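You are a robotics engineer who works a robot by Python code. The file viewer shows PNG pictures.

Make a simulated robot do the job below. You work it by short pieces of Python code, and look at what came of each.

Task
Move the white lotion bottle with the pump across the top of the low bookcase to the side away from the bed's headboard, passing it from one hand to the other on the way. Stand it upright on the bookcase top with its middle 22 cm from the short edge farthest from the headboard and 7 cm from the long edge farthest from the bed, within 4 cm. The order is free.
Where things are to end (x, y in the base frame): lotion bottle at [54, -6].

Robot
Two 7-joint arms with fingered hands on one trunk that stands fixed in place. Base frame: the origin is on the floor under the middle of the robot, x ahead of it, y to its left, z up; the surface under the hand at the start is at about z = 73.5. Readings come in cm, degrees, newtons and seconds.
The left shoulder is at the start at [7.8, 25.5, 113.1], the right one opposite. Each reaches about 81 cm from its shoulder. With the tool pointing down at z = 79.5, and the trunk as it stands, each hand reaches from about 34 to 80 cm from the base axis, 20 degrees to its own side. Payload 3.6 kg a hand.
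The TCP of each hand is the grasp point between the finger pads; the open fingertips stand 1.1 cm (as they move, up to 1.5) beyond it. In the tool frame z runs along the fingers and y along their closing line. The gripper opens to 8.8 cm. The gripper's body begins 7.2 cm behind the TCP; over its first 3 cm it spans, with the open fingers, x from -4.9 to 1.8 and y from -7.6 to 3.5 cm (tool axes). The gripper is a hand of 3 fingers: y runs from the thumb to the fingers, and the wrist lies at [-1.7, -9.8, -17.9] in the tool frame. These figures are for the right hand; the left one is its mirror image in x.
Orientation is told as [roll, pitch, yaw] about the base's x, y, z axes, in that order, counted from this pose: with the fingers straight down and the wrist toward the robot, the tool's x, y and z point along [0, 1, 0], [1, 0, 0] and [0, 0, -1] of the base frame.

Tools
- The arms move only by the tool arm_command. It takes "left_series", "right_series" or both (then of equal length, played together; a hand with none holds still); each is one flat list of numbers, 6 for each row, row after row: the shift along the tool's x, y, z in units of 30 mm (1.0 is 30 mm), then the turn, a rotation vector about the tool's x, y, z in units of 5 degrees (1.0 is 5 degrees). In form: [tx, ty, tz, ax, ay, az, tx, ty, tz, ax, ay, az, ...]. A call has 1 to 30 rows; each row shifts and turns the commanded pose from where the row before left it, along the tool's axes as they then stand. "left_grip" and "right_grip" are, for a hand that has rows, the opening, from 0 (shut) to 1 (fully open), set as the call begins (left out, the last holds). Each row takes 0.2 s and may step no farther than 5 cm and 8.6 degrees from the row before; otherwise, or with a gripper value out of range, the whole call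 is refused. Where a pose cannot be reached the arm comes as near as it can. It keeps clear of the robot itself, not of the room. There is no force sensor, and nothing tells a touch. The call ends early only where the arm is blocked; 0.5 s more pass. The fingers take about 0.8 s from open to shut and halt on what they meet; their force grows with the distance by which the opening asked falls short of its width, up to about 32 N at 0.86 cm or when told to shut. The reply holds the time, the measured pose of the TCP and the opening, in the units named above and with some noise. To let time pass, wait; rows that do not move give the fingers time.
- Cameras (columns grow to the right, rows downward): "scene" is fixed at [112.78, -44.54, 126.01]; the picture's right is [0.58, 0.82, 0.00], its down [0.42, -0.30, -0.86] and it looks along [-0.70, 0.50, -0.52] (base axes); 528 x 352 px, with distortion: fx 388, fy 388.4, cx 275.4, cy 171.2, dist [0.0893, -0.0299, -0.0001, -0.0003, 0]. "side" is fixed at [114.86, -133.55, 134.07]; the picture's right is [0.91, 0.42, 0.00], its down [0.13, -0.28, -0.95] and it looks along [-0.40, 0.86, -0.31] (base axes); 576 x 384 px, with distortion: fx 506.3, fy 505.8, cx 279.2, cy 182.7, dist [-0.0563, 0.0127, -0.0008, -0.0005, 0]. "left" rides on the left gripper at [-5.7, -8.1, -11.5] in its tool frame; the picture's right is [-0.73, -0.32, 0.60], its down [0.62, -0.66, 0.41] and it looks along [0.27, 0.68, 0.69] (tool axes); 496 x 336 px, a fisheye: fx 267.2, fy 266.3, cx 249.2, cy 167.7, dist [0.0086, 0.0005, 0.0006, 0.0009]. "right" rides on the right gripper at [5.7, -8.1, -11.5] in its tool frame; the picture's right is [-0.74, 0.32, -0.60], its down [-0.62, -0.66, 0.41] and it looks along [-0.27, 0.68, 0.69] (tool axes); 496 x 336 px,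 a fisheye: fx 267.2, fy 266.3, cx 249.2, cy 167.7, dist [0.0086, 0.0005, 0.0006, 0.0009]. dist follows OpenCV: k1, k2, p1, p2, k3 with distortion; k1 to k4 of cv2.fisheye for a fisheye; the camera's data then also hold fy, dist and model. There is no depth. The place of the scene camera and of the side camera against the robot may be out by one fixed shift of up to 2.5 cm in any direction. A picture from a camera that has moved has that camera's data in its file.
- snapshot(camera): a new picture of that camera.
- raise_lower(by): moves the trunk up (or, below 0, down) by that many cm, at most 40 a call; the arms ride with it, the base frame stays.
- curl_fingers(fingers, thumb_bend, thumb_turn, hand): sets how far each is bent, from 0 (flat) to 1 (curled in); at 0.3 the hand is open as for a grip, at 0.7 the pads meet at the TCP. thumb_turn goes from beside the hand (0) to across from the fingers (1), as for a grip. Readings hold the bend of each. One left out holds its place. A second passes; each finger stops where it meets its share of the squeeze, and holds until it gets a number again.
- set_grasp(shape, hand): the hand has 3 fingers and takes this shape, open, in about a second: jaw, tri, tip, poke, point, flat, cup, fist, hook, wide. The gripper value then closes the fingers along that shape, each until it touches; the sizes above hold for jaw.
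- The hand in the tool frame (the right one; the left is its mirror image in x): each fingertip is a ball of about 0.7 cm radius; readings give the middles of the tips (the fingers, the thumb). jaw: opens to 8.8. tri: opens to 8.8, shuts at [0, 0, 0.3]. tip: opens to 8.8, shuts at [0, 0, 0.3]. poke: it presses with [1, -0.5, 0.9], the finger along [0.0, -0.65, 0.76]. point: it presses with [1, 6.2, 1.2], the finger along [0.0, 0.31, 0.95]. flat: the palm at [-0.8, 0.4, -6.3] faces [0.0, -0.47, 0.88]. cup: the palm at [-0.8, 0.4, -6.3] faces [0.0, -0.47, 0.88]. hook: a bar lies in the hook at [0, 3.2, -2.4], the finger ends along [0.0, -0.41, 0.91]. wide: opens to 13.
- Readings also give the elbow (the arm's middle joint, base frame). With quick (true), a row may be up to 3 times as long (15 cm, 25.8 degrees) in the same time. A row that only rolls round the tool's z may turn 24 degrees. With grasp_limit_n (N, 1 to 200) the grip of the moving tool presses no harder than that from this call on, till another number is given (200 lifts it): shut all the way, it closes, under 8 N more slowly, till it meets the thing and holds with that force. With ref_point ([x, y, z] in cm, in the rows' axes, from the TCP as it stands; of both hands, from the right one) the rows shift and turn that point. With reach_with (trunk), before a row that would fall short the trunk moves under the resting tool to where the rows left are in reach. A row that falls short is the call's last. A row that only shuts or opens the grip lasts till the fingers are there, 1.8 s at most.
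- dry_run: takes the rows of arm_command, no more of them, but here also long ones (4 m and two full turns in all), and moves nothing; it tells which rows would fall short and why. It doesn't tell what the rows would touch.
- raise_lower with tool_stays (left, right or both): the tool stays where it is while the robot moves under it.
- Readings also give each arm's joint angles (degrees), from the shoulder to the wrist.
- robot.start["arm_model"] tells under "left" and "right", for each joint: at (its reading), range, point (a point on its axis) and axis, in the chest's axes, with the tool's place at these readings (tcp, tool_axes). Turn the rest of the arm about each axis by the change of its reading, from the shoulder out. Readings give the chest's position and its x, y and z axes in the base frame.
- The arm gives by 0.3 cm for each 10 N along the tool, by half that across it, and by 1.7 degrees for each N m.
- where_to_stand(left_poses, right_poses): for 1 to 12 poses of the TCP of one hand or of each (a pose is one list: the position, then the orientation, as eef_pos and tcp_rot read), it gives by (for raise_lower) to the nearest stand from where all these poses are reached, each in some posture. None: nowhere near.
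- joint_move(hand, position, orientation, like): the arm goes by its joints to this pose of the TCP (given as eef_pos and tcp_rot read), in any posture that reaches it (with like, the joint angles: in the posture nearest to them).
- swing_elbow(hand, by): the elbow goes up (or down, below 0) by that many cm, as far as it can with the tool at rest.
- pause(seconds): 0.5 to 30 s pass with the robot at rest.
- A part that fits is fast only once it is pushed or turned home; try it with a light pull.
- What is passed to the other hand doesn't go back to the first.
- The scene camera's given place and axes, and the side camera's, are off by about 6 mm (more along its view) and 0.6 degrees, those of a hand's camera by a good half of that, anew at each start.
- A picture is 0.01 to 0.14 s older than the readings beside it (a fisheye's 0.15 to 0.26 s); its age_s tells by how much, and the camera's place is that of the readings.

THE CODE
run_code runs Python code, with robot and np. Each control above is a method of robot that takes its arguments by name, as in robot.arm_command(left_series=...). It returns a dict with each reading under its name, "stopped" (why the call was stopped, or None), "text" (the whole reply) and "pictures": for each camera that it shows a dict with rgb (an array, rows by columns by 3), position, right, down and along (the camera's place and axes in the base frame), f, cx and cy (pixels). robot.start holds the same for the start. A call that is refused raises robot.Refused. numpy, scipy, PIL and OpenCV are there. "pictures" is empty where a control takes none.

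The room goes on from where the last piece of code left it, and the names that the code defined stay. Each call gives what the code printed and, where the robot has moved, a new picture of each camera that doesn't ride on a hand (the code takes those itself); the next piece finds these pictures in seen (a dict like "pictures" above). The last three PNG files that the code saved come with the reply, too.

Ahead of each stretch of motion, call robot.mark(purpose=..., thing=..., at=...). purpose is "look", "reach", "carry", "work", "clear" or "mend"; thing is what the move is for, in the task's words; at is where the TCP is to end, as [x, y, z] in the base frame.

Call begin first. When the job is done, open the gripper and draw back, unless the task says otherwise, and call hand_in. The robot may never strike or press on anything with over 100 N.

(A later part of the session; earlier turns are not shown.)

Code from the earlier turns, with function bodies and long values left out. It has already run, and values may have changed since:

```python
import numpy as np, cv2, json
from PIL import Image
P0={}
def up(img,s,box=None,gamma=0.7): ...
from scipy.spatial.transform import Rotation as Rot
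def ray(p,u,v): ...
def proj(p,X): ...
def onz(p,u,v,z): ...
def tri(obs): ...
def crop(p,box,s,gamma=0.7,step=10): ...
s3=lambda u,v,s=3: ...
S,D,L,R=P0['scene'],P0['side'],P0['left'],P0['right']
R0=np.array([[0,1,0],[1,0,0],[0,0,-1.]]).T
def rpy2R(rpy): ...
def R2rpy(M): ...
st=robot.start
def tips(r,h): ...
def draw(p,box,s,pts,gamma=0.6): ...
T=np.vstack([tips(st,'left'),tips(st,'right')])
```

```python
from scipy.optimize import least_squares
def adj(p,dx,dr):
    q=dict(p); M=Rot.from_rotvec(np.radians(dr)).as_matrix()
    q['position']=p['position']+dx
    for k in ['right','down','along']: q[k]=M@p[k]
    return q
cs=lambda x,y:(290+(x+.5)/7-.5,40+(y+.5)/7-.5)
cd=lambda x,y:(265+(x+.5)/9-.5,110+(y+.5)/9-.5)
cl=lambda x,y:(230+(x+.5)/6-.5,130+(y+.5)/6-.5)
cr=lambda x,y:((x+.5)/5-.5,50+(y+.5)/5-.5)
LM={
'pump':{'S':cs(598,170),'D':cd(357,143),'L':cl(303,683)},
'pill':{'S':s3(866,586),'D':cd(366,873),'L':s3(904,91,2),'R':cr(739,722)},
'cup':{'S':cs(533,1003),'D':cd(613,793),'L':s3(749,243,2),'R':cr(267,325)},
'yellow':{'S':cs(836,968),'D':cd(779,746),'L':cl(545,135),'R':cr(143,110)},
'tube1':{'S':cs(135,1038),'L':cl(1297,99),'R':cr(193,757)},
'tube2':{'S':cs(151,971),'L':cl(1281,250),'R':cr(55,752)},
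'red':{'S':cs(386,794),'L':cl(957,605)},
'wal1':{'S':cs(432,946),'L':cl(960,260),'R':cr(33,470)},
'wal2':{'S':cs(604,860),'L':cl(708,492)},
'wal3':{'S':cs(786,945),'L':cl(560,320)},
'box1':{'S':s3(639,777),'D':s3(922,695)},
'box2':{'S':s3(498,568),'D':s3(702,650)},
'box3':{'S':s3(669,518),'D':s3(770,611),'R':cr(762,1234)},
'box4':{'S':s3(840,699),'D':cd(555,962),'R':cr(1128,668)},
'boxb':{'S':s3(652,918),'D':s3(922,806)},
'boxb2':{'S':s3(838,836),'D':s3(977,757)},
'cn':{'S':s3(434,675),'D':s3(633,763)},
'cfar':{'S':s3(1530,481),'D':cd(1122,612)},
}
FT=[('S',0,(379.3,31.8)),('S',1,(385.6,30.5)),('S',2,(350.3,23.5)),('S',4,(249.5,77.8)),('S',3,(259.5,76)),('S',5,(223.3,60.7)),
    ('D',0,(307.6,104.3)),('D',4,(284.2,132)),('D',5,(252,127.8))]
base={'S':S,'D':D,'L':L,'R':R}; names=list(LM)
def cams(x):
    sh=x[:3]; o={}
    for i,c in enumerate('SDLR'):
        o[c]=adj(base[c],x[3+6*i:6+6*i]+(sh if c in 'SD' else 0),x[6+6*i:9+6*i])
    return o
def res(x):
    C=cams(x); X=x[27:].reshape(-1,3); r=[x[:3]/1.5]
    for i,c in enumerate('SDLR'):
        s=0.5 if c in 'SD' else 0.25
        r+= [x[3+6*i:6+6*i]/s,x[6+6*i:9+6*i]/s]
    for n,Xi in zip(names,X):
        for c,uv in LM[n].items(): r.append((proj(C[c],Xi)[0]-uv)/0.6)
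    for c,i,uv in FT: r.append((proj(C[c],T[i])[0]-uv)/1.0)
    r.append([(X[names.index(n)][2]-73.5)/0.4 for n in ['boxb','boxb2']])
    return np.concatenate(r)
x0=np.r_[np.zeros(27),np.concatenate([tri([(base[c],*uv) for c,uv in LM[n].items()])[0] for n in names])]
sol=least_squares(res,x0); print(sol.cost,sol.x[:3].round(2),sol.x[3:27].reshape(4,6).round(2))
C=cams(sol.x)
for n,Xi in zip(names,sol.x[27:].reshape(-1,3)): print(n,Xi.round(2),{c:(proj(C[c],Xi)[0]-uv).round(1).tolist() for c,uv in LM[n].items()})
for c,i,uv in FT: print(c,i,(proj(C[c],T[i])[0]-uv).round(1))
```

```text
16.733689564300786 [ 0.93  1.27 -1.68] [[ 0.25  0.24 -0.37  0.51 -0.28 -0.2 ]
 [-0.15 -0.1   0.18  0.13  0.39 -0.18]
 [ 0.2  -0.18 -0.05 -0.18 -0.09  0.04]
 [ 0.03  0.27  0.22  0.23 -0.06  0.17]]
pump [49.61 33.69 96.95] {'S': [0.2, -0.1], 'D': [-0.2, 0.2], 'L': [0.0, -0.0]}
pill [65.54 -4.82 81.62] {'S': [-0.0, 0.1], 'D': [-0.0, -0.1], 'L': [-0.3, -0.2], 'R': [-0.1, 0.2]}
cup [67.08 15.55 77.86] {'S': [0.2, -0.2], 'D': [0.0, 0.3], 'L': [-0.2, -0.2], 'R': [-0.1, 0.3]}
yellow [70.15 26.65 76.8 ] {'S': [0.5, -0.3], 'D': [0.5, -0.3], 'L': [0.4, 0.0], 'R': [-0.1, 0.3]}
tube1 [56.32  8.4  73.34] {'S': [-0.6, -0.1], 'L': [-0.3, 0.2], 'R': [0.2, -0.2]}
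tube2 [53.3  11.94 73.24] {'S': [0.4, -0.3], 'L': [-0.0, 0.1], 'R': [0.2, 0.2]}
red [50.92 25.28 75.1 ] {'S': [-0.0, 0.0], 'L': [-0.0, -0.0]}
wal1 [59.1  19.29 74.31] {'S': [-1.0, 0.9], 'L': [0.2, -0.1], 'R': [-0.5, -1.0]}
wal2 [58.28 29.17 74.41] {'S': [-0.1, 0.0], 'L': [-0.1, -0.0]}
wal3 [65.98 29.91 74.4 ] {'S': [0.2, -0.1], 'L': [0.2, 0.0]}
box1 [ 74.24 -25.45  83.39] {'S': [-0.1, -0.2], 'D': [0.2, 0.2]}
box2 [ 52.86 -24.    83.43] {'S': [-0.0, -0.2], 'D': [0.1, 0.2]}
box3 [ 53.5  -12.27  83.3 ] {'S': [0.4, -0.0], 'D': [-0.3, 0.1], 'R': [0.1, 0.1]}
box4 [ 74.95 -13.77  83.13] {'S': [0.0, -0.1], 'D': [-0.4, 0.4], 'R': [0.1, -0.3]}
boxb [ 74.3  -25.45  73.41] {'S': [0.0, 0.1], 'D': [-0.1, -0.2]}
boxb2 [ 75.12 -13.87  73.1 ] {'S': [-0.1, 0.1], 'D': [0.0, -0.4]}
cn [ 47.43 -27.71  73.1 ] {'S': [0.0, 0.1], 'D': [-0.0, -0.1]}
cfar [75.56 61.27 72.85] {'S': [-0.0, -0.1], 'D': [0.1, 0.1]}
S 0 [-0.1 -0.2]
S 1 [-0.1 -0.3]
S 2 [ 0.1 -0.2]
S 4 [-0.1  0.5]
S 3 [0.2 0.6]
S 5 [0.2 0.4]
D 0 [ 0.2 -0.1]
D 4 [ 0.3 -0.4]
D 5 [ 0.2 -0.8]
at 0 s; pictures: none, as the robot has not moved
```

```python
Sc,Dc,Lc,Rc=C['S'],C['D'],C['L'],C['R']
def onaxis(p,uv,xy):
    o,d=ray(p,*uv); t=((np.array(xy)-o[:2])@d[:2])/(d[:2]@d[:2]); X=o+t*d
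    return X.round(2), round(float(np.linalg.norm(X[:2]-xy)),2)
B=np.array([49.6,33.7])
for n,uv in dict(sh_l=(288,335),sh_r=(426,335),b_l=(284,700),b_r=(420,700),neck_l=(328,270),neck_r=(390,270),necktop=(358,243),top=(357,140),noz=(445,168)).items(): print('D',n,onaxis(Dc,cd(*uv),B))
for n,uv in dict(sh_l=(498,372),sh_r=(645,378),b_l=(446,750),b_r=(588,765),necktop=(585,287)).items(): print('S',n,onaxis(Sc,cs(*uv),B))
print('nozzle',tri([(Sc,*cs(684,208)),(Dc,*cd(437,168)),(Lc,*cl(205,555))]))
print('green top',tri([(Sc,*cs(752,528)),(Dc,*cd(552,418)),(Lc,*cl(375,510))]))
print('green corners',[onz(Lc,*cl(*uv),85).round(1) for uv in [(395,440),(465,460),(375,590),(272,580)]])
print('vit1',tri([(Sc,*cs(837,412)),(Dc,*cd(524,350))]))
print('vit2',tri([(Sc,*cs(921,372)),(Dc,*cd(551,320))]))
print('humid',tri([(Sc,*s3(1370,314)),(Dc,*cd(843,305)),(Lc,*s3(424,384,2))]))
print('lamp',tri([(Sc,*s3(1356,118)),(Dc,*s3(1051,316))]))
print('remote',[onz(Lc,*cl(*uv),75).round(1) for uv in [(850,605),(920,722),(1360,398),(1270,292)]])
print('edge L',[onz(Lc,*cl(*uv),73.3).round(1) for uv in [(500,1110),(850,860),(1160,645),(1430,410)]])
print('edge R',[onz(Rc,*cr(*uv),73.3).round(1) for uv in [(0,975),(200,1150),(400,1290),(620,1425)]])
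print('edge S',[onz(Sc,*s3(*uv),73.3).round(1) for uv in [(434,675),(500,648),(740,560),(900,500),(625,955),(664,935)]])
print('edge far R',[onz(Rc,*cr(*uv),73.3).round(1) for uv in [(200,80),(600,430),(990,750)]])
print('door',tri([(Sc,*s3(829,97)),(Dc,*s3(827,402))]))
```

```text
D sh_l (array([47.19, 32.7 , 89.17]), 2.61)
D sh_r (array([52.35, 34.74, 89.22]), 2.94)
D b_l (array([47.11, 32.67, 73.69]), 2.7)
D b_r (array([52.32, 34.73, 73.76]), 2.91)
D neck_l (array([48.65, 33.32, 91.85]), 1.02)
D neck_r (array([50.96, 34.23, 91.87]), 1.46)
D necktop (array([49.76, 33.76, 92.97]), 0.17)
D top (array([49.68, 33.73, 97.14]), 0.09)
D noz (array([52.97, 34.96, 96.05]), 3.6)
S sh_l (array([47.71, 32.03, 89.34]), 2.52)
S sh_r (array([51.72, 35.39, 89.59]), 2.71)
S b_l (array([47.65, 31.98, 73.6 ]), 2.6)
S b_r (array([51.9 , 35.52, 73.69]), 2.94)
S necktop (array([49.69, 33.78, 92.73]), 0.12)
nozzle (array([52.86, 34.55, 96.2 ]), [0.02, 0.11, 0.11])
green top (array([57.78, 34.76, 86.12]), [0.17, 0.2, 0.11])
green corners [array([59.6, 33.7, 85. ]), array([58. , 32.5, 85. ]), array([56.6, 35.9, 85. ]), array([58.5, 38.2, 85. ])]
vit1 (array([52.37, 46.38, 86.04]), [0.08, 0.08])
vit2 (array([51.18, 53.15, 85.83]), [0.15, 0.15])
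humid (array([67.25, 43.37, 89.97]), [0.17, 0.13, 0.19])
lamp (array([ 64.83,  38.79, 104.65]), [0.09, 0.09])
remote [array([52.8, 27.6, 75. ]), array([49. , 27.8, 75. ]), array([48.3, 13.6, 75. ]), array([52.1, 13.5, 75. ])]
edge L [array([46.3, 43.4, 73.3]), array([47.3, 31.4, 73.3]), array([47. , 21.5, 73.3]), array([47. , 11.8, 73.3])]
edge R [array([47. ,  8.9, 73.3]), array([47. ,  1. , 73.3]), array([47.2, -6.1, 73.3]), array([ 47.2, -13.7,  73.3])]
edge S [array([ 47.7, -27.8,  73.3]), array([ 47.4, -23. ,  73.3]), array([47.4, -3.3, 73.3]), array([47.2, 13. , 73.3]), array([ 75.4, -27.6,  73.3]), array([ 75.5, -25.4,  73.3])]
edge far R [array([74.9, 29.1, 73.3]), array([75.4,  5.8, 73.3]), array([ 75.3, -13.4,  73.3])]
door (array([ 53.92,  -0.13, 105.05]), [3.86, 3.86])
at 0 s; pictures: none, as the robot has not moved
```

```python
print('pole base',onz(Sc,*s3(722,548),2).round(1), [onaxis(Sc,s3(716,375),onz(Sc,*s3(722,548),2)[:2])])
print('closet floor line',[onz(Sc,*s3(*uv),0).round(1) for uv in [(755,490),(800,515),(830,527)]])
print('side floor',[onz(Dc,*s3(*uv),0).round(1) for uv in [(270,790),(600,840),(130,925)]])
print('trunk corner',tri([(Sc,*s3(400,432)),(Dc,*s3(432,650))]),tri([(Sc,*s3(765,345)),(Dc,*s3(620,556))]))
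print('door frame',tri([(Sc,*s3(1497,3)),(Dc,*s3(1066,215))]))
def side_R(h,yaw,pitch=0):
    z=np.array([np.cos(np.radians(yaw))*np.cos(np.radians(pitch)),np.sin(np.radians(yaw))*np.cos(np.radians(pitch)),-np.sin(np.radians(pitch))])
    y=np.array([-np.sin(np.radians(yaw)),np.cos(np.radians(yaw)),0])*(1 if h=='left' else -1)
    return np.stack([np.cross(y,z),y,z],1)
def rows_from(p0,M0,poses):
    out=[];p,M=np.array(p0,float),M0
    for q,N in poses:
        t=M.T@(q-p)/3.0; a=np.degrees(Rot.from_matrix(M.T@N).as_rotvec())/5
        out+=list(t)+list(a); p,M=q,N
    return [float(v) for v in out]
def bez(P,t):
    P=[np.array(p,float) for p in P]
    while len(P)>1: P=[(1-t)*a+t*b for a,b in zip(P,P[1:])]
    return P[0]
def slerp(A,Bm,t): return A@Rot.from_rotvec(t*Rot.from_matrix(A.T@Bm).as_rotvec()).as_matrix()
def ease(t,a=0.25):
    t=min(max(t,0),1); v=1/(1-a)
    if t<a: return v*t*t/(2*a)
    if t>1-a: return 1-v*(1-t)**2/(2*a)
    return v*(t-a/2)
def path(P,M0,M1,n,r0=0,r1=1):
    return [(bez(P,ease(i/n)),slerp(M0,M1,ease((i/n-r0)/(r1-r0)))) for i in range(1,n+1)]
def pose(r,h): return np.array(r[h+'_eef_pos']),rpy2R(r[h+'_tcp_rot'])
def maxstep(rows):
    a=np.array(rows).reshape(-1,6); return (np.linalg.norm(a[:,:3],axis=1).max()*3).round(2),(np.linalg.norm(a[:,3:],axis=1).max()*5).round(2)
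B=np.array([49.7,33.75,73.3])
pL,ML=pose(st,'left'); pR,MR=pose(st,'right')
MgL=side_R('left',-25,8)
gL=B+[0,0,6.0]+0.7*MgL[:,2]
preL=gL-8*MgL[:,2]
pa=path([pL,[39,34,103],[37,39,84],preL],ML,MgL,22,0,0.9)
rows=rows_from(pL,ML,pa+[(gL,MgL)]); print(maxstep(rows))
d=robot.dry_run(left_series=rows); print({k:v for k,v in d.items() if k!='pictures'})
```

```text
pole base [-51.8  52.    2. ] [(array([-51.68,  52.22,  38.39]), 0.29)]
closet floor line [array([-70.2,  71.2,   0. ]), array([-56.2,  73.3,   0. ]), array([-48.8,  75.6,  -0. ])]
side floor [array([-94.2,  61.5,   0. ]), array([-24.9,  71.2,   0. ]), array([-79.3,  14.5,   0. ])]
trunk corner (array([ 18.82, -19.79,  76.89]), [0.37, 0.37]) (array([16.34, 19.31, 74.99]), [0.41, 0.41])
door frame (array([ 59.73,  62.51, 111.81]), [2.19, 2.19])
(np.float64(8.0), np.float64(6.8))
{'stopped': None, 'text': 'left hand would fall short: row 7, 8, 9, 10, 11, 12, 13, 14, 15, 16, 17 (row 7: joint 4 at its end (1 is at the shoulder); short by 1.0 cm and 3.0 degrees; another posture of the arm reaches the last pose; with reach_with the robot looks for a place from which the rows are in reach)\nleft fingertips at the last pose, as now bent (base frame): [[52.7, 37.9, 80.4], [52.4, 38.0, 78.4], [48.1, 28.8, 79.4]]', 'left hand would fall short': 'row 7, 8, 9, 10, 11, 12, 13, 14, 15, 16, 17 (row 7: joint 4 at its end (1 is at the shoulder); short by 1.0 cm and 3.0 degrees; another posture of the arm reaches the last pose; with reach_with the robot looks for a place from which the rows are in reach)', 'left fingertips at the last pose, as now bent (base frame)': [[52.7, 37.9, 80.4], [52.4, 38.0, 78.4], [48.1, 28.8, 79.4]]}
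at 0 s; pictures: scene, side
```

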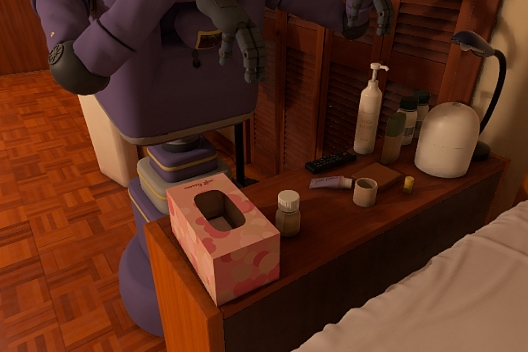

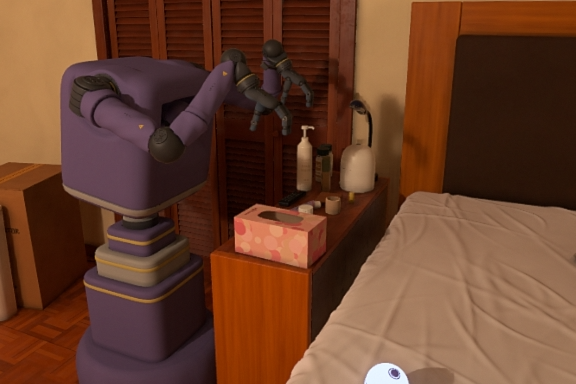

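```python
from scipy.optimize import minimize
HS=np.array([(s,5.1,0.3,0.9) for s in(1,-1)]+[(s,5.1,-2,1.1) for s in(1,-1)]+[(s,5.1,-4,1.2) for s in(1,-1)]+[(s,3.8,-6,1.2) for s in(1,-1)]+[(s,2.5,-8,1.3) for s in(1,-1)]+
 [(0,-5.2,0.1,0.9),(0,-4.8,-1.7,1.1),(0,-3.8,-4.5,1.3),(0.3,-2.8,-7,1.8),(-1.3,0,-9.5,3.2),(-1.5,-3,-11,3.4),(-1.7,-6,-13.5,3.6),(-1.7,-9.8,-17.9,3.8),(5.7,-8.1,-11.5,2.2)])
def hs(h,p,M):
    A=HS[:,:3]*([-1,1,1] if h=='left' else 1); return p+A@M.T,HS[:,3]
def wrist(h,p,M): return p+M@np.array([1.7 if h=='left' else -1.7,-9.8,-17.9])
def dcyl(X,c,r,z0,z1):
    a=np.linalg.norm(X[:,:2]-c[:2],axis=1)-r; b=np.maximum(z0-X[:,2],X[:,2]-z1)
    return np.hypot(np.maximum(a,0),np.maximum(b,0))+np.minimum(np.maximum(a,b),0)
def dbox(X,lo,hi):
    q=np.maximum(np.array(lo)-X,X-np.array(hi)); return np.linalg.norm(np.maximum(q,0),axis=1)+np.minimum(q.max(1),0)
def dbottle(X,b): return np.minimum(dcyl(X,b,2.8,b[2],b[2]+17.5),dcyl(X,b,1.4,b[2],b[2]+24))
OB={'vit1':lambda X:dcyl(X,np.array([52.4,46.4]),2.9,73,86.3),'vit2':lambda X:dcyl(X,np.array([51.2,53.2]),2.9,73,86.3),
 'green':lambda X:dbox(X,[56.4,32.2,73],[59.8,38.3,86.3]),'case':lambda X:dbox(X,[47,-28,0],[75.5,61.5,73.4]),
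 'remote':lambda X:dbox(X,[48.3,13.5,73],[52.9,27.9,75.2]),'tissue':lambda X:dbox(X,[53,-25.5,73],[75,-12.2,83.4]),
 'pill':lambda X:dcyl(X,np.array([65.5,-4.8]),2.5,73,81.7),'trunk':lambda X:dbox(X,[-15,-20.5,72],[21,20.5,122])}
def clear(h,poses,b=None):
    o={}
    for p,M in poses:
        X,r=hs(h,p,M)
        for k,f in OB.items(): o[k]=min(o.get(k,99),(f(X)-r).min())
        if b is not None: o['bottle']=min(o.get('bottle',99),(dbottle(X,b)-r).min())
    return {k:round(float(v),1) for k,v in o.items() if v<12}
SH={'left':np.array([7.7,25.4,113.1]),'right':np.array([7.7,-25.4,113.1])}
MgL=side_R('left',-30,8)
gL=B+[0,0,6.0]+0.7*MgL[:,2]
preL=gL-7.5*MgL[:,2]
print(gL,preL,clear('left',[(gL-s*MgL[:,2],MgL) for s in np.linspace(0,7.5,9)],B))
rv=Rot.from_matrix(ML.T@MgL).as_rotvec()
def mk(x,n=22):
    P=[pL,x[:3],x[3:6],preL]; Q=[np.zeros(3),x[6:9],x[9:12],rv]
    return [(bez(P,ease(i/n)),ML@Rot.from_rotvec(bez(Q,ease(i/n))).as_matrix()) for i in range(1,n+1)]
def cost(x):
    ps=mk(x,16); c=0; p0,M0=pL,ML
    for p,M in ps:
        X,r=hs('left',p,M)
        c+=20*max(0,28.5-np.linalg.norm(wrist('left',p,M)-SH['left']))**2
        c+=20*max(0,3.0-(dbottle(X,B)-r).min())**2
        for k in ['vit1','vit2','case','trunk']: c+=20*max(0,3-(OB[k](X)-r).min())**2
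        c+=np.sum((p-p0)**2)+(15*Rot.from_matrix(M0.T@M).magnitude())**2; p0,M0=p,M
    return c
o=minimize(cost,np.r_[[38,36,103],[38,42,86],rv/3,2*rv/3],method='BFGS',options={'maxiter':60}); print(o.fun,o.x.round(2))
paL=mk(o.x)
for p,M in paL: print(p.round(1),R2rpy(M).round(0),wrist('left',p,M).round(1),np.linalg.norm(wrist('left',p,M)-SH['left']).round(1))
print(clear('left',paL,B))
rows=rows_from(pL,ML,paL); print(maxstep(rows))
print(robot.dry_run(left_series=rows_from(pL,ML,paL+[(gL,MgL)]))['text'])
```

```text
[50.30031811 33.40340618 79.20257883] [43.86833833 37.11691143 80.24637709] {'vit1': 3.1, 'vit2': 8.4, 'green': 2.3, 'case': 3.9, 'remote': 3.2, 'bottle': 1.0}
100.27048422559861 [49.25 40.41 94.13 45.07 36.95 94.53 -0.45 -0.7  -0.56 -0.39 -0.6  -0.49]
[ 47.4  31.3 105.4] [-1. -0.  1.] [ 37.4  33.1 123.3] 32.4
[ 47.4  31.7 104.9] [-3. -2.  2.] [ 37.1  33.9 122.4] 32.0
[ 47.6  32.4 104. ] [-6. -3.  5.] [ 36.5  35.  121. ] 31.4
[ 47.7  33.3 102.8] [-10.  -5.   8.] [ 35.8  36.4 119.2] 30.8
[ 47.8  34.3 101.5] [-15.  -7.  12.] [ 34.8  37.9 116.9] 30.1
[ 47.8  35.2 100. ] [-21.  -9.  17.] [ 33.8  39.2 114.4] 29.5
[47.8 36.  98.7] [-26. -10.  21.] [ 32.8  40.2 112. ] 29.2
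[47.6 36.6 97.4] [-30. -11.  25.] [ 31.9  40.9 109.8] 28.9
[47.4 37.1 96.2] [-35. -11.  29.] [ 31.   41.3 107.8] 28.7
[47.1 37.4 95.1] [-38. -11.  32.] [ 30.2  41.5 105.9] 28.6
[46.8 37.5 94. ] [-42. -11.  35.] [ 29.3  41.6 103.9] 28.6
[46.4 37.6 92.8] [-46. -11.  37.] [ 28.5  41.6 102. ] 28.6
[46.  37.6 91.6] [-50. -11.  40.] [27.7 41.5 99.9] 28.9
[45.6 37.5 90.3] [-54. -10.  43.] [26.9 41.2 97.7] 29.3
[45.2 37.4 88.8] [-58.  -9.  45.] [26.1 40.9 95.3] 29.9
[44.9 37.3 87.2] [-63.  -8.  48.] [25.3 40.4 92.5] 31.0
[44.5 37.2 85.4] [-68.  -6.  52.] [24.6 39.8 89.5] 32.4
[44.3 37.1 83.7] [-72.  -4.  55.] [24.1 39.2 86.7] 34.0
[44.1 37.1 82.3] [-76.  -3.  57.] [23.7 38.5 84.3] 35.5
[44.  37.1 81.2] [-79.  -1.  59.] [23.5 38.1 82.5] 36.7
[43.9 37.1 80.5] [-81.  -0.  60.] [23.4 37.7 81.4] 37.5
[43.9 37.1 80.2] [-82.   0.  60.] [23.4 37.6 81.1] 37.7
{'vit1': 2.9, 'vit2': 7.6, 'green': 7.5, 'case': 4.9, 'remote': 8.9, 'bottle': 2.9}
(np.float64(1.83), np.float64(6.94))
every row is in reach
left fingertips at the last pose, as now bent (base frame): [[53.0, 37.6, 80.4], [52.8, 37.7, 78.5], [47.6, 28.9, 79.5]]
at 0 s; pictures: scene, side
```

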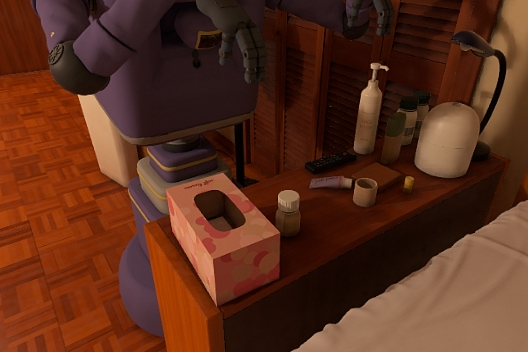

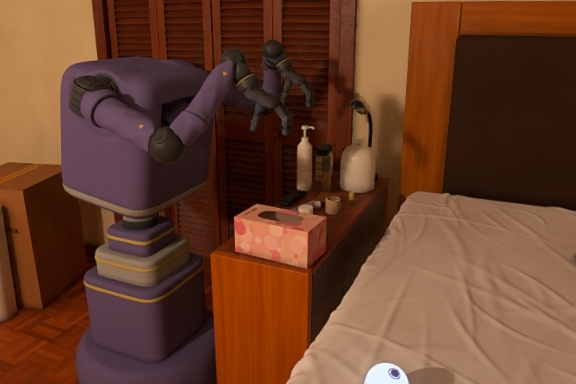

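```python
def dseg(X,a,b,r):
    a,b=np.array(a),np.array(b); t=np.clip((X-a)@(b-a)/((b-a)@(b-a)),0,1); return np.linalg.norm(X-a-t[:,None]*(b-a),axis=1)-r
OB['nozzle']=lambda X:dseg(X,[49.7,33.75,96.5],[53.0,34.6,96.3],0.8)
def cost(x):
    ps=mk(x,18); c=0; p0,M0=pL,ML
    for p,M in ps:
        X,r=hs('left',p,M)
        c+=20*max(0,27.8-np.linalg.norm(wrist('left',p,M)-SH['left']))**2
        c+=20*max(0,3.2-(dbottle(X,B)-r).min())**2
        for k in ['vit1','vit2','case','trunk','nozzle']: c+=20*max(0,3.2-(OB[k](X)-r).min())**2
        c+=np.sum((p-p0)**2)+(15*Rot.from_matrix(M0.T@M).magnitude())**2; p0,M0=p,M
    return c
o=minimize(cost,o.x+np.r_[-3,3,3,0,0,0,np.zeros(6)],method='BFGS',options={'maxiter':80}); print(o.fun,o.x.round(2))
paL=mk(o.x,20)
for p,M in paL[::2]: print(p.round(1),R2rpy(M).round(0),wrist('left',p,M).round(1),np.linalg.norm(wrist('left',p,M)-SH['left']).round(1))
print(clear('left',mk(o.x,80),B), maxstep(rows_from(pL,ML,paL)))
H=np.array([52,8,79.0]); MhL=side_R('left',-60,8); MhR=side_R('right',62,8); MsR=side_R('right',38,8)
hL=H+[0,0,6]+0.7*MhL[:,2]; hR=H+[0,0,13.6]+0.7*MhR[:,2]; G=np.array([54.1,-5.8,73.3]); sR=G+[0,0,13.6]+0.7*MsR[:,2]
print('L',robot.dry_run(left_series=rows_from(pL,ML,paL+[(gL,MgL),(gL+[0,0,5],MgL),(hL,MhL),(hL-11*MhL[:,2],MhL)]))['text'])
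preR=hR-9*MhR[:,2]
paR=path([pR,[54,-9,100],[48,-6,95],preR],MR,MhR,22)
print([np.linalg.norm(wrist('right',p,M)-SH['right']).round(1) for p,M in paR],maxstep(rows_from(pR,MR,paR)),clear('right',paR,H))
print('R',robot.dry_run(right_series=rows_from(pR,MR,paR+[(hR,MhR),(sR+[0,0,3],MsR),(sR,MsR),(sR-10*MsR[:,2],MsR)]))['text'])
print(clear('right',[(sR-s*MsR[:,2],MsR) for s in range(10)],G))
XL,rL=hs('left',hL,MhL);XR,rR=hs('right',hR,MhR);print('hand gap',(np.linalg.norm(XL[:,None]-XR,axis=2)-rL[:,None]-rR).min())
```

```text
90.08183735415143 [47.71 40.66 95.3  44.92 37.15 96.31 -0.48 -0.7  -0.55 -0.42 -0.6  -0.46]
[ 47.3  31.3 105.4] [-1. -0.  1.] [ 37.4  33.2 123.2] 32.3
[ 47.4  32.7 103.9] [-7. -4.  6.] [ 36.   35.5 120.7] 31.0
[ 47.3  34.9 101.3] [-18.  -9.  15.] [ 33.6  38.7 116. ] 29.2
[46.9 36.6 98.6] [-29. -12.  24.] [ 31.2  40.8 111. ] 28.2
[46.4 37.5 96.3] [-39. -13.  31.] [ 29.3  41.7 106.7] 27.8
[45.8 37.8 93.8] [-47. -13.  38.] [ 27.7  41.7 102.5] 27.9
[45.2 37.6 90.9] [-55. -11.  43.] [26.2 41.2 97.6] 28.8
[44.5 37.3 87. ] [-65.  -8.  50.] [24.7 40.2 91.5] 31.3
[44.1 37.2 83. ] [-76.  -4.  56.] [23.8 38.7 85.2] 34.9
[43.9 37.1 80.6] [-81.  -0.  60.] [23.4 37.8 81.5] 37.4
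{'vit1': 3.0, 'vit2': 7.7, 'green': 7.9, 'case': 4.9, 'remote': 8.9, 'nozzle': 3.2, 'bottle': 3.1} (np.float64(2.17), np.float64(7.62))
L every row is in reach
left fingertips at the last pose, as now bent (base frame): [[51.4, 19.0, 87.6], [51.2, 19.3, 85.6], [42.4, 14.2, 86.6]]
[np.float64(42.4), np.float64(42.0), np.float64(41.3), np.float64(40.4), np.float64(39.1), np.float64(37.7), np.float64(36.2), np.float64(34.8), np.float64(33.5), np.float64(32.3), np.float64(31.4), np.float64(30.6), np.float64(30.1), np.float64(29.8), np.float64(29.9), np.float64(30.2), np.float64(30.9), np.float64(31.6), np.float64(32.3), np.float64(32.8), np.float64(33.2), np.float64(33.3)] (np.float64(1.14), np.float64(5.21)) {'tissue': 11.1, 'trunk': 6.3, 'bottle': 5.6}
R every row is in reach
right fingertips at the last pose, as now bent (base frame): [[50.2, -15.3, 89.3], [50.0, -15.4, 87.3], [43.7, -7.4, 88.4]]
{'case': 10.2, 'tissue': 1.8, 'pill': 6.6, 'trunk': 2.6, 'bottle': 1.0}
hand gap 3.80069602989909
at 0 s; pictures: scene, side
```

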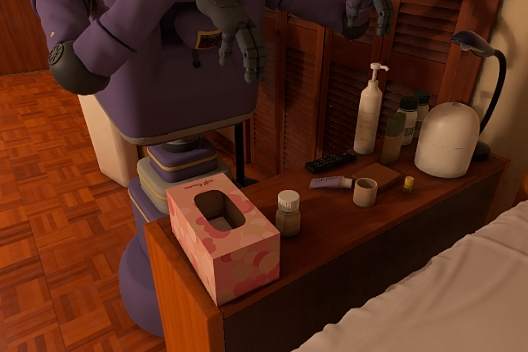

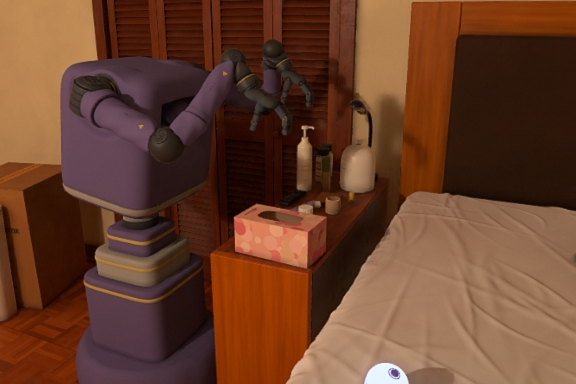

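```python
def fix(p,c):
    i='SDLR'.index(c); x=sol.x
    return adj(p,x[3+6*i:6+6*i]+x[:3],x[6+6*i:9+6*i])
def show(r):
    print('stopped',r['stopped']); print(r['text'])
paL=mk(o.x,22)
robot.mark(purpose='reach',thing='white lotion bottle with the pump',at=[float(v) for v in gL.round(1)])
r=robot.arm_command(left_series=rows_from(pL,ML,paL),left_grip=1.0); show(r)
cmdL=paL[-1]
def bottle_pts(b,ax=np.array([0,0,1.])):
    u=np.cross(ax,[1,0,0]);u/=np.linalg.norm(u);v=np.cross(ax,u)
    return np.array([b+ax*h+rr*(u*np.cos(a)+v*np.sin(a)) for h,rr in [(0,2.75),(6,2.75),(15.9,2.75),(23.8,1.2)] for a in np.linspace(0,2*np.pi,16,endpoint=False)])
pl=robot.snapshot(camera='left')['pictures']['left']
Image.fromarray(draw(pl,(0,0,496,336),3,bottle_pts(B))).save('a.png')
ps=fix(robot.snapshot(camera='scene')['pictures']['scene'],'S')
Image.fromarray(draw(ps,(250,30,450,200),6,tips(r,'left'))).save('b.png')
```

```text
stopped None
time_s: 5.4
left_eef_pos: [43.59, 37.21, 80.45]
left_tcp_rot: [-81.8, -0.3, 59.8]
left_gripper_width: 8.79
left_shape: jaw
left_bend: [0.3, 0.3, 0.97]
left_fingertips: [[-1.0, 5.05, 0.3], [0.98, 5.12, 0.22], [-0.01, -5.08, 0.16]]
left_joint angles: [-21.6, 10.7, 16.2, 115.1, 49.8, -4.8, 52.0]
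left_elbow: [-5.1, 31.95, 85.05]
right_eef_pos: [56.37, -9.46, 104.65]
right_tcp_rot: [-0.2, 0.1, -0.1]
right_gripper_width: 8.76
right_shape: jaw
right_bend: [0.3, 0.3, 0.97]
right_fingertips: [[1.01, 5.12, 0.36], [-1.03, 5.18, 0.29], [-0.04, -5.06, 0.07]]
right_joint angles: [76.0, 12.6, -41.2, 102.3, 31.6, -115.5, 48.3]
right_elbow: [37.2, -30.4, 103.17]
left joints allow a turn about the tool's z of: [250.0, -10.0]
trunk travel left (down, up): [-27.5, 48.2]
chest position: [6.16, 0.01, 113.29]
chest axes: [[0.9881, -0.0001, -0.1536], [0.0, 1.0, -0.0005], [0.1536, 0.0005, 0.9881]]
at 5 s; pictures: scene, side, a.png, b.png
```

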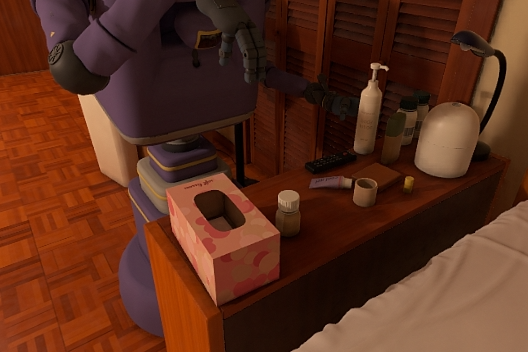

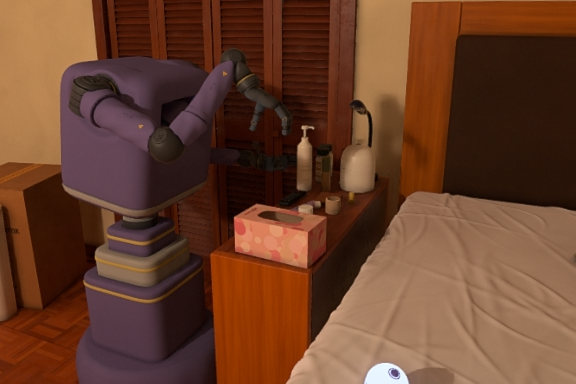

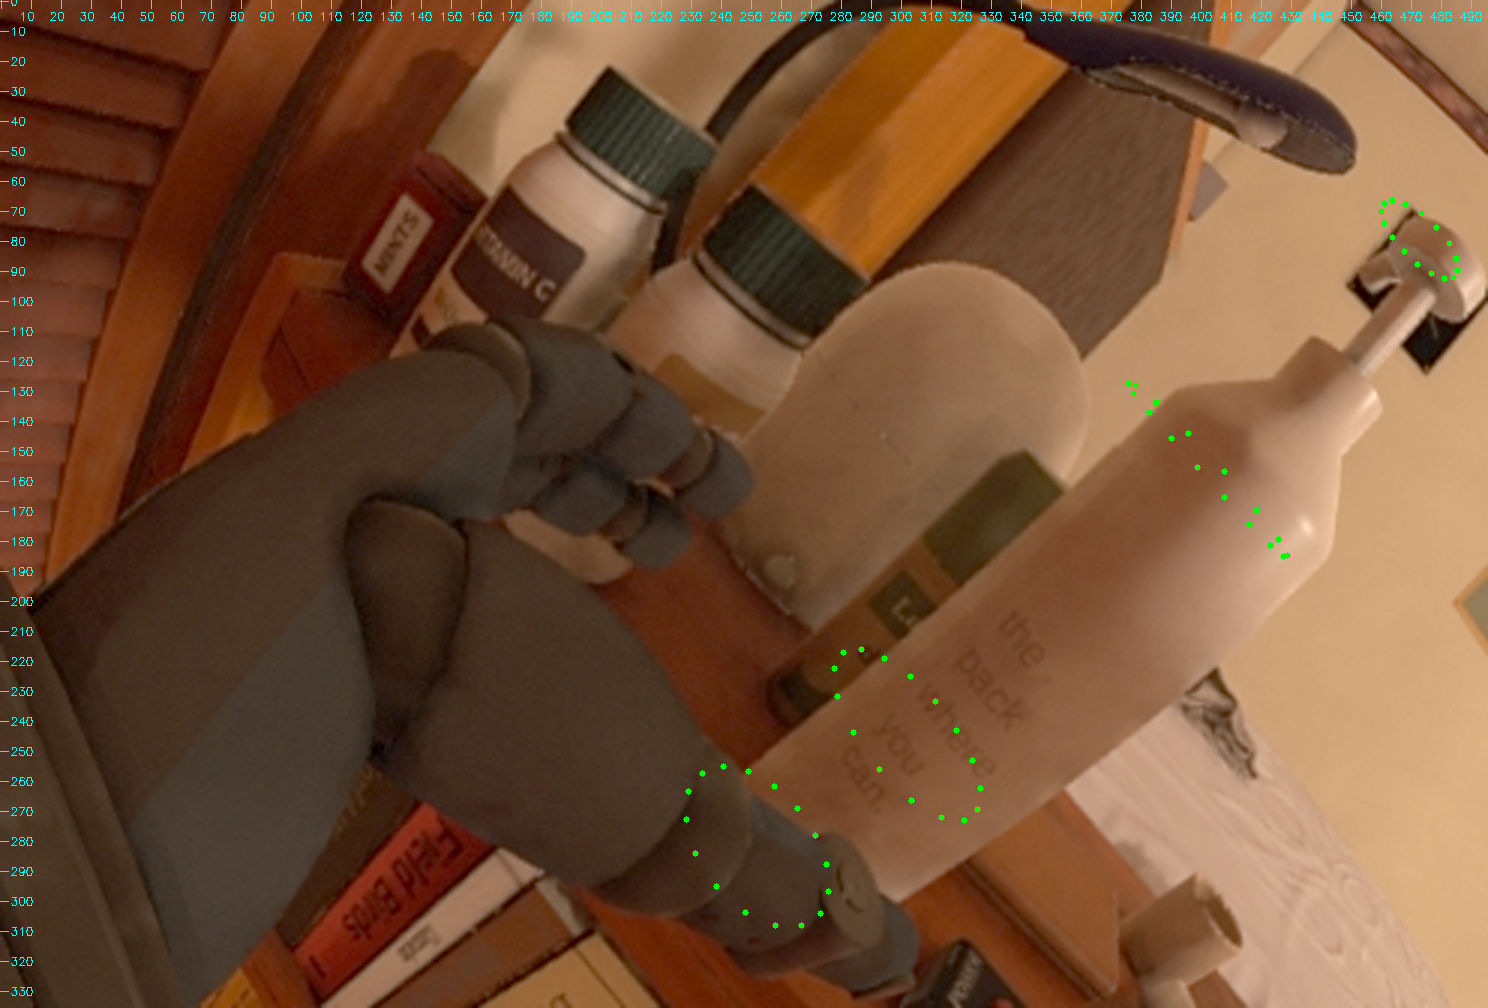

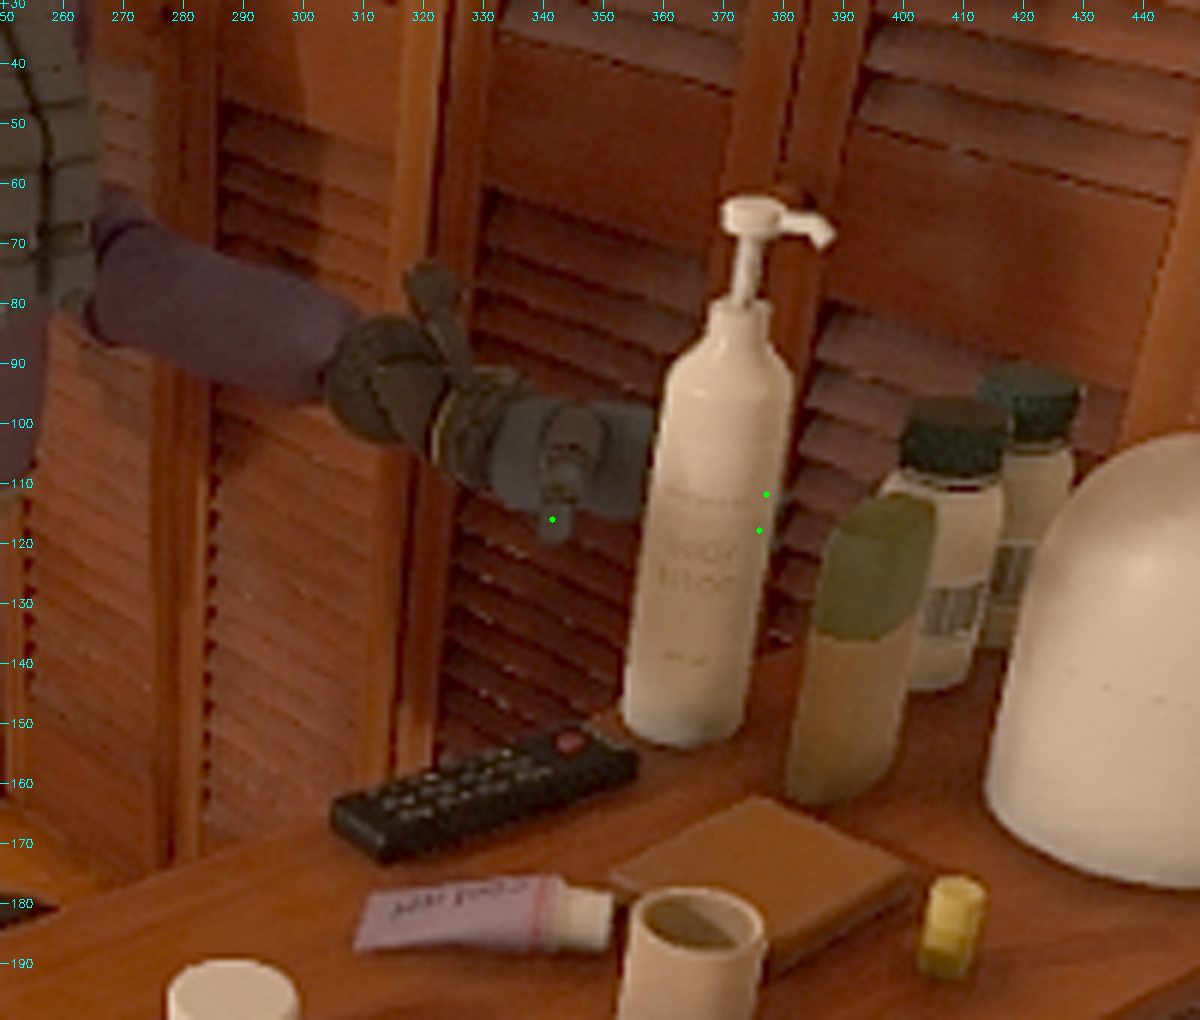

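```python
r1=r
pl2=robot.snapshot(camera='left'); print(pl2['left_eef_pos'],pl2['left_tcp_rot']); pl=pl2['pictures']['left']
Image.fromarray(crop(pl,(230,50,496,336),5)).save('a.png')
def tangent_fit(p,uvs):
    out=[]
    for uv in uvs:
        o_,d=ray(p,*uv); out.append(np.degrees(np.arctan2(d[1],d[0])))
    return np.array(out)
a1=tangent_fit(pl,[s3(*u) for u in [(760,762),(900,650),(1065,492),(1150,408)]]); a2=tangent_fit(pl,[s3(*u) for u in [(905,895),(1065,790),(1200,675),(1310,570)]])
print(a1,a2); am=(a1.mean()+a2.mean())/2; hw=np.radians(a1.mean()-a2.mean())/2
dist=np.linalg.norm(B[:2]-pl['position'][:2]); print(pl['position'],am,np.degrees(np.arctan2(*(B[:2]-pl['position'][:2])[::-1])),dist,dist*np.sin(hw))
print('by r=2.75',pl['position'][:2]+2.75/np.sin(hw)*np.array([np.cos(np.radians(am)),np.sin(np.radians(am))]))
a1=tangent_fit(L,[cl(*u) for u in [(640,655),(720,700),(800,752)]]); a2=tangent_fit(L,[cl(*u) for u in [(480,892),(600,915),(700,929)]])
print(a1,a2,L['position']);am0=(a1.mean()+a2.mean())/2; hw0=np.radians(a2.mean()-a1.mean())/2
dist=np.linalg.norm(B[:2]-L['position'][:2]);print(am0,np.degrees(np.arctan2(*(B[:2]-L['position'][:2])[::-1])),dist*np.sin(hw0))
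```

```text
Traceback (most recent call last):
  File "code10", line 3, in <module>
    pl2=robot.snapshot(camera='left'); print(pl2['left_eef_pos'],pl2['left_tcp_rot']); pl=pl2['pictures']['left']
                                             ~~~^^^^^^^^^^^^^^^^
KeyError: 'left_eef_pos'
at 5 s; pictures: none, as the robot has not moved
```

```python
pl=pl2['pictures']['left']
Image.fromarray(crop(pl,(230,50,496,336),5)).save('a.png')
def tangent_fit(p,uvs):
    out=[]
    for uv in uvs:
        o_,d=ray(p,*uv); out.append(np.degrees(np.arctan2(d[1],d[0])))
    return np.array(out)
a1=tangent_fit(pl,[s3(*u) for u in [(760,762),(900,650),(1065,492),(1150,408)]]); a2=tangent_fit(pl,[s3(*u) for u in [(905,895),(1065,790),(1200,675),(1310,570)]])
print(a1,a2); am=(a1.mean()+a2.mean())/2; hw=np.radians(a1.mean()-a2.mean())/2
dist=np.linalg.norm(B[:2]-pl['position'][:2]); print(pl['position'],am,np.degrees(np.arctan2(*(B[:2]-pl['position'][:2])[::-1])),dist,dist*np.sin(hw))
print('by r=2.75',pl['position'][:2]+2.75/np.sin(hw)*np.array([np.cos(np.radians(am)),np.sin(np.radians(am))]))
a1=tangent_fit(L,[cl(*u) for u in [(640,655),(720,700),(800,752)]]); a2=tangent_fit(L,[cl(*u) for u in [(480,892),(600,915),(700,929)]])
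print(a1,a2,L['position']);am0=(a1.mean()+a2.mean())/2; hw0=np.radians(a2.mean()-a1.mean())/2
dist=np.linalg.norm(B[:2]-L['position'][:2]);print(am0,np.degrees(np.arctan2(*(B[:2]-L['position'][:2])[::-1])),dist*np.sin(hw0))
# joint fit with the hand camera's error fixed in the tool frame
M1=rpy2R(r1['left_tcp_rot'])
LM['pump']['M']=s3(1448,255); LM['cup']['M']=s3(1219,911)
LM['vit1']={'S':cs(837,412),'D':cd(524,350),'M':s3(807,232)}
LM['vit2']={'S':cs(921,372),'D':cd(551,320),'M':s3(668,108)}
LM['noz']={'S':cs(684,212),'D':cd(437,173),'M':s3(1375,278)}
names=list(LM)
def cams(x):
    sh=x[:3]; o={}
    for i,c in enumerate('SDLR'):
        o[c]=adj(base[c],x[3+6*i:6+6*i]+(sh if c in 'SD' else 0),x[6+6*i:9+6*i])
    o['M']=adj(pl,M1@ML.T@x[15:18],M1@ML.T@x[18:21])
    return o
base['M']=pl
x0=np.r_[sol.x[:27],np.concatenate([tri([(cams(sol.x)[c],*uv) for c,uv in LM[n].items()])[0] for n in names])]
sol2=least_squares(res,x0,loss='soft_l1'); print(sol2.cost,sol2.x[:3].round(2),sol2.x[3:27].reshape(4,6).round(2))
C2=cams(sol2.x)
for n,Xi in zip(names,sol2.x[27:].reshape(-1,3)):
    if 'M' in LM[n]: print(n,Xi.round(2),{c:(proj(C2[c],Xi)[0]-uv).round(1).tolist() for c,uv in LM[n].items()})
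```

```text
[0.46035644 0.16348514 0.59305119 0.62650573] [-15.64367083 -15.84020753 -15.36001672 -15.08428712]
[30.36 35.51 87.79] -7.510597963315709 -5.199771171543381 19.419917610535844 2.693146402775485
by r=2.75 [50.0197548  32.91804461]
[26.71469838 26.64855996 27.34012472] [50.79629689 51.24776694 51.37624605] [ 39.19  25.58 117.28]
39.020615490434416 37.859883959917106 2.794866605011547
21.41485379455918 [ 0.64  1.53 -2.28] [[ 0.12  0.15 -0.12  0.88 -0.32 -0.23]
 [-0.05 -0.02 -0.02  0.51  0.36 -0.17]
 [ 0.63 -0.05 -0.3  -0.34 -0.08 -0.2 ]
 [ 0.11  0.44  0.19  0.28 -0.14  0.08]]
pump [49.74 33.45 97.32] {'S': [0.2, -0.4], 'D': [-0.1, 0.3], 'L': [0.1, -0.0], 'M': [-0.1, -0.0]}
cup [67.06 15.55 78.23] {'S': [0.1, -0.3], 'D': [-0.0, 0.3], 'L': [-0.0, -0.4], 'R': [-0.1, 0.2], 'M': [-0.2, -0.1]}
vit1 [52.24 46.53 86.37] {'S': [0.1, 0.2], 'D': [-0.3, 0.1], 'M': [0.0, -0.1]}
vit2 [51.32 52.77 86.48] {'S': [0.0, 0.1], 'D': [-0.1, -0.5], 'M': [-0.0, 0.0]}
noz [52.94 34.16 96.7 ] {'S': [-0.4, -1.2], 'D': [0.1, -1.0], 'M': [-0.3, 0.2]}
at 5 s; pictures: a.png
```

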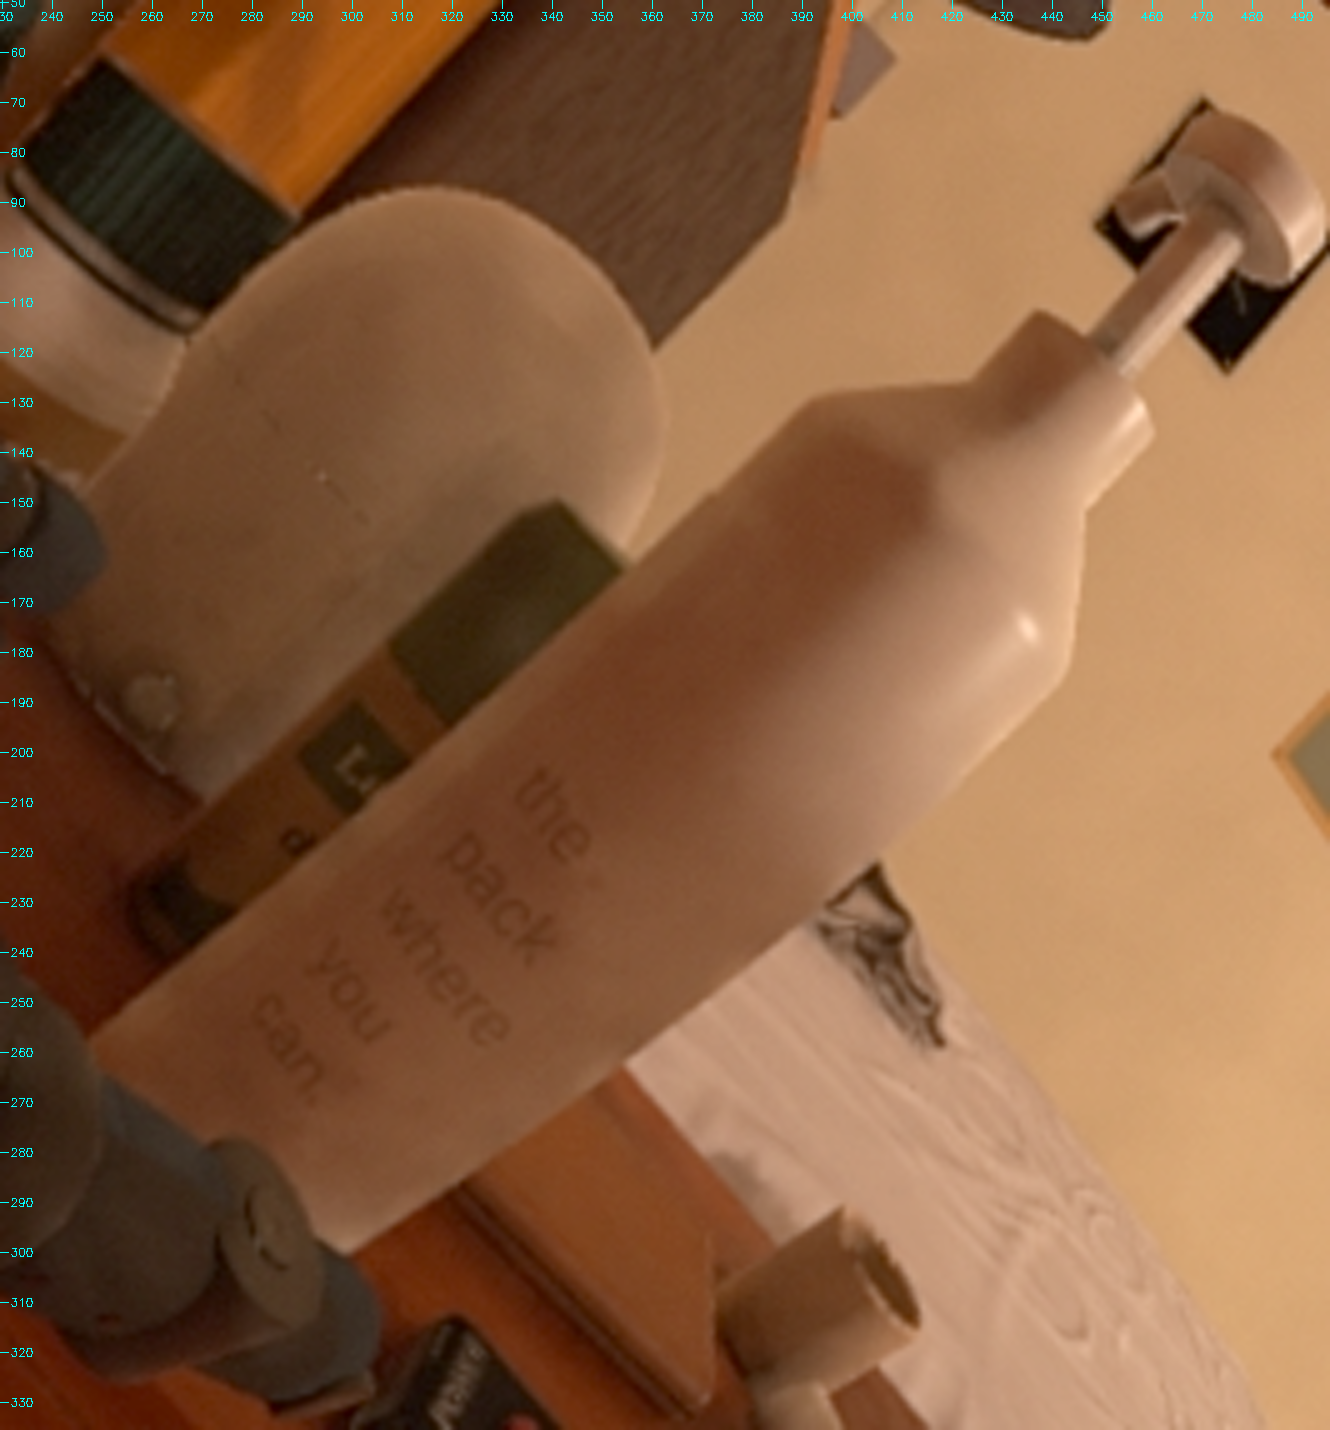

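```python
sol=sol2
B=np.array([49.75,33.4,73.5])
gL=B+[0,0,5.9]+0.8*MgL[:,2]
p,M=pose(r1,'left')
pa=path([p,p+(gL-p)/2+0.15*MgL[:,1]*0,gL],M,MgL,7)
print(gL,clear('left',pa,B))
robot.mark(purpose='reach',thing='white lotion bottle with the pump',at=[float(v) for v in gL.round(1)])
r=robot.arm_command(left_series=rows_from(p,M,pa)); print(r['stopped'],r['left_eef_pos'],r['left_tcp_rot'])
if r['stopped'] is None and np.linalg.norm(np.array(r['left_eef_pos'])-gL)<0.6:
    r=robot.arm_command(left_series=[0.]*6,left_grip=0.0,grasp_limit_n=25); show(r)
r2=r
pl=robot.snapshot(camera='left')['pictures']['left']
Image.fromarray(crop(pl,(0,0,496,336),3)).save('a.png')
ps=fix(robot.snapshot(camera='scene')['pictures']['scene'],'S')
pd=fix(robot.snapshot(camera='side')['pictures']['side'],'D')
Image.fromarray(np.hstack([draw(ps,(310,50,430,170),7,tips(r,'left')),draw(pd,(255,115,339,199),10,tips(r,'left'))])).save('b.png')
```

```text
[50.43607784 33.00389277 79.28866152] {'vit1': 3.4, 'vit2': 8.5, 'green': 2.1, 'case': 4.0, 'remote': 3.2, 'trunk': 12.0, 'bottle': 1.0}
None [50.57, 32.93, 79.37] [-82.3, 0.2, 60.4]
stopped None
time_s: 9.4
left_eef_pos: [50.76, 33.05, 79.4]
left_tcp_rot: [-82.3, 0.2, 60.3]
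left_gripper_width: 4.42
left_shape: jaw
left_bend: [0.52, 0.49, 1.0]
left_fingertips: [[-1.0, 2.79, 0.34], [1.0, 2.82, 0.27], [-0.02, -3.29, 0.23]]
left_joint angles: [-7.2, 0.4, 14.4, 107.3, 41.6, -10.1, 47.9]
left_elbow: [1.87, 26.26, 82.37]
right_eef_pos: [56.38, -9.46, 104.65]
right_tcp_rot: [-0.2, 0.1, -0.1]
right_gripper_width: 8.76
right_shape: jaw
right_bend: [0.3, 0.3, 0.97]
right_fingertips: [[1.01, 5.12, 0.36], [-1.03, 5.18, 0.29], [-0.04, -5.06, 0.07]]
right_joint angles: [76.0, 12.6, -41.2, 102.4, 31.6, -115.6, 48.3]
right_elbow: [37.2, -30.4, 103.17]
left joints allow a turn about the tool's z of: [300.0, 0.0]
trunk travel left (down, up): [-27.5, 48.2]
chest position: [6.2, -0.0, 113.29]
chest axes: [[0.9881, -0.0001, -0.1539], [0.0, 1.0, -0.0003], [0.1539, 0.0003, 0.9881]]
at 9 s; pictures: scene, side, a.png, b.png
```

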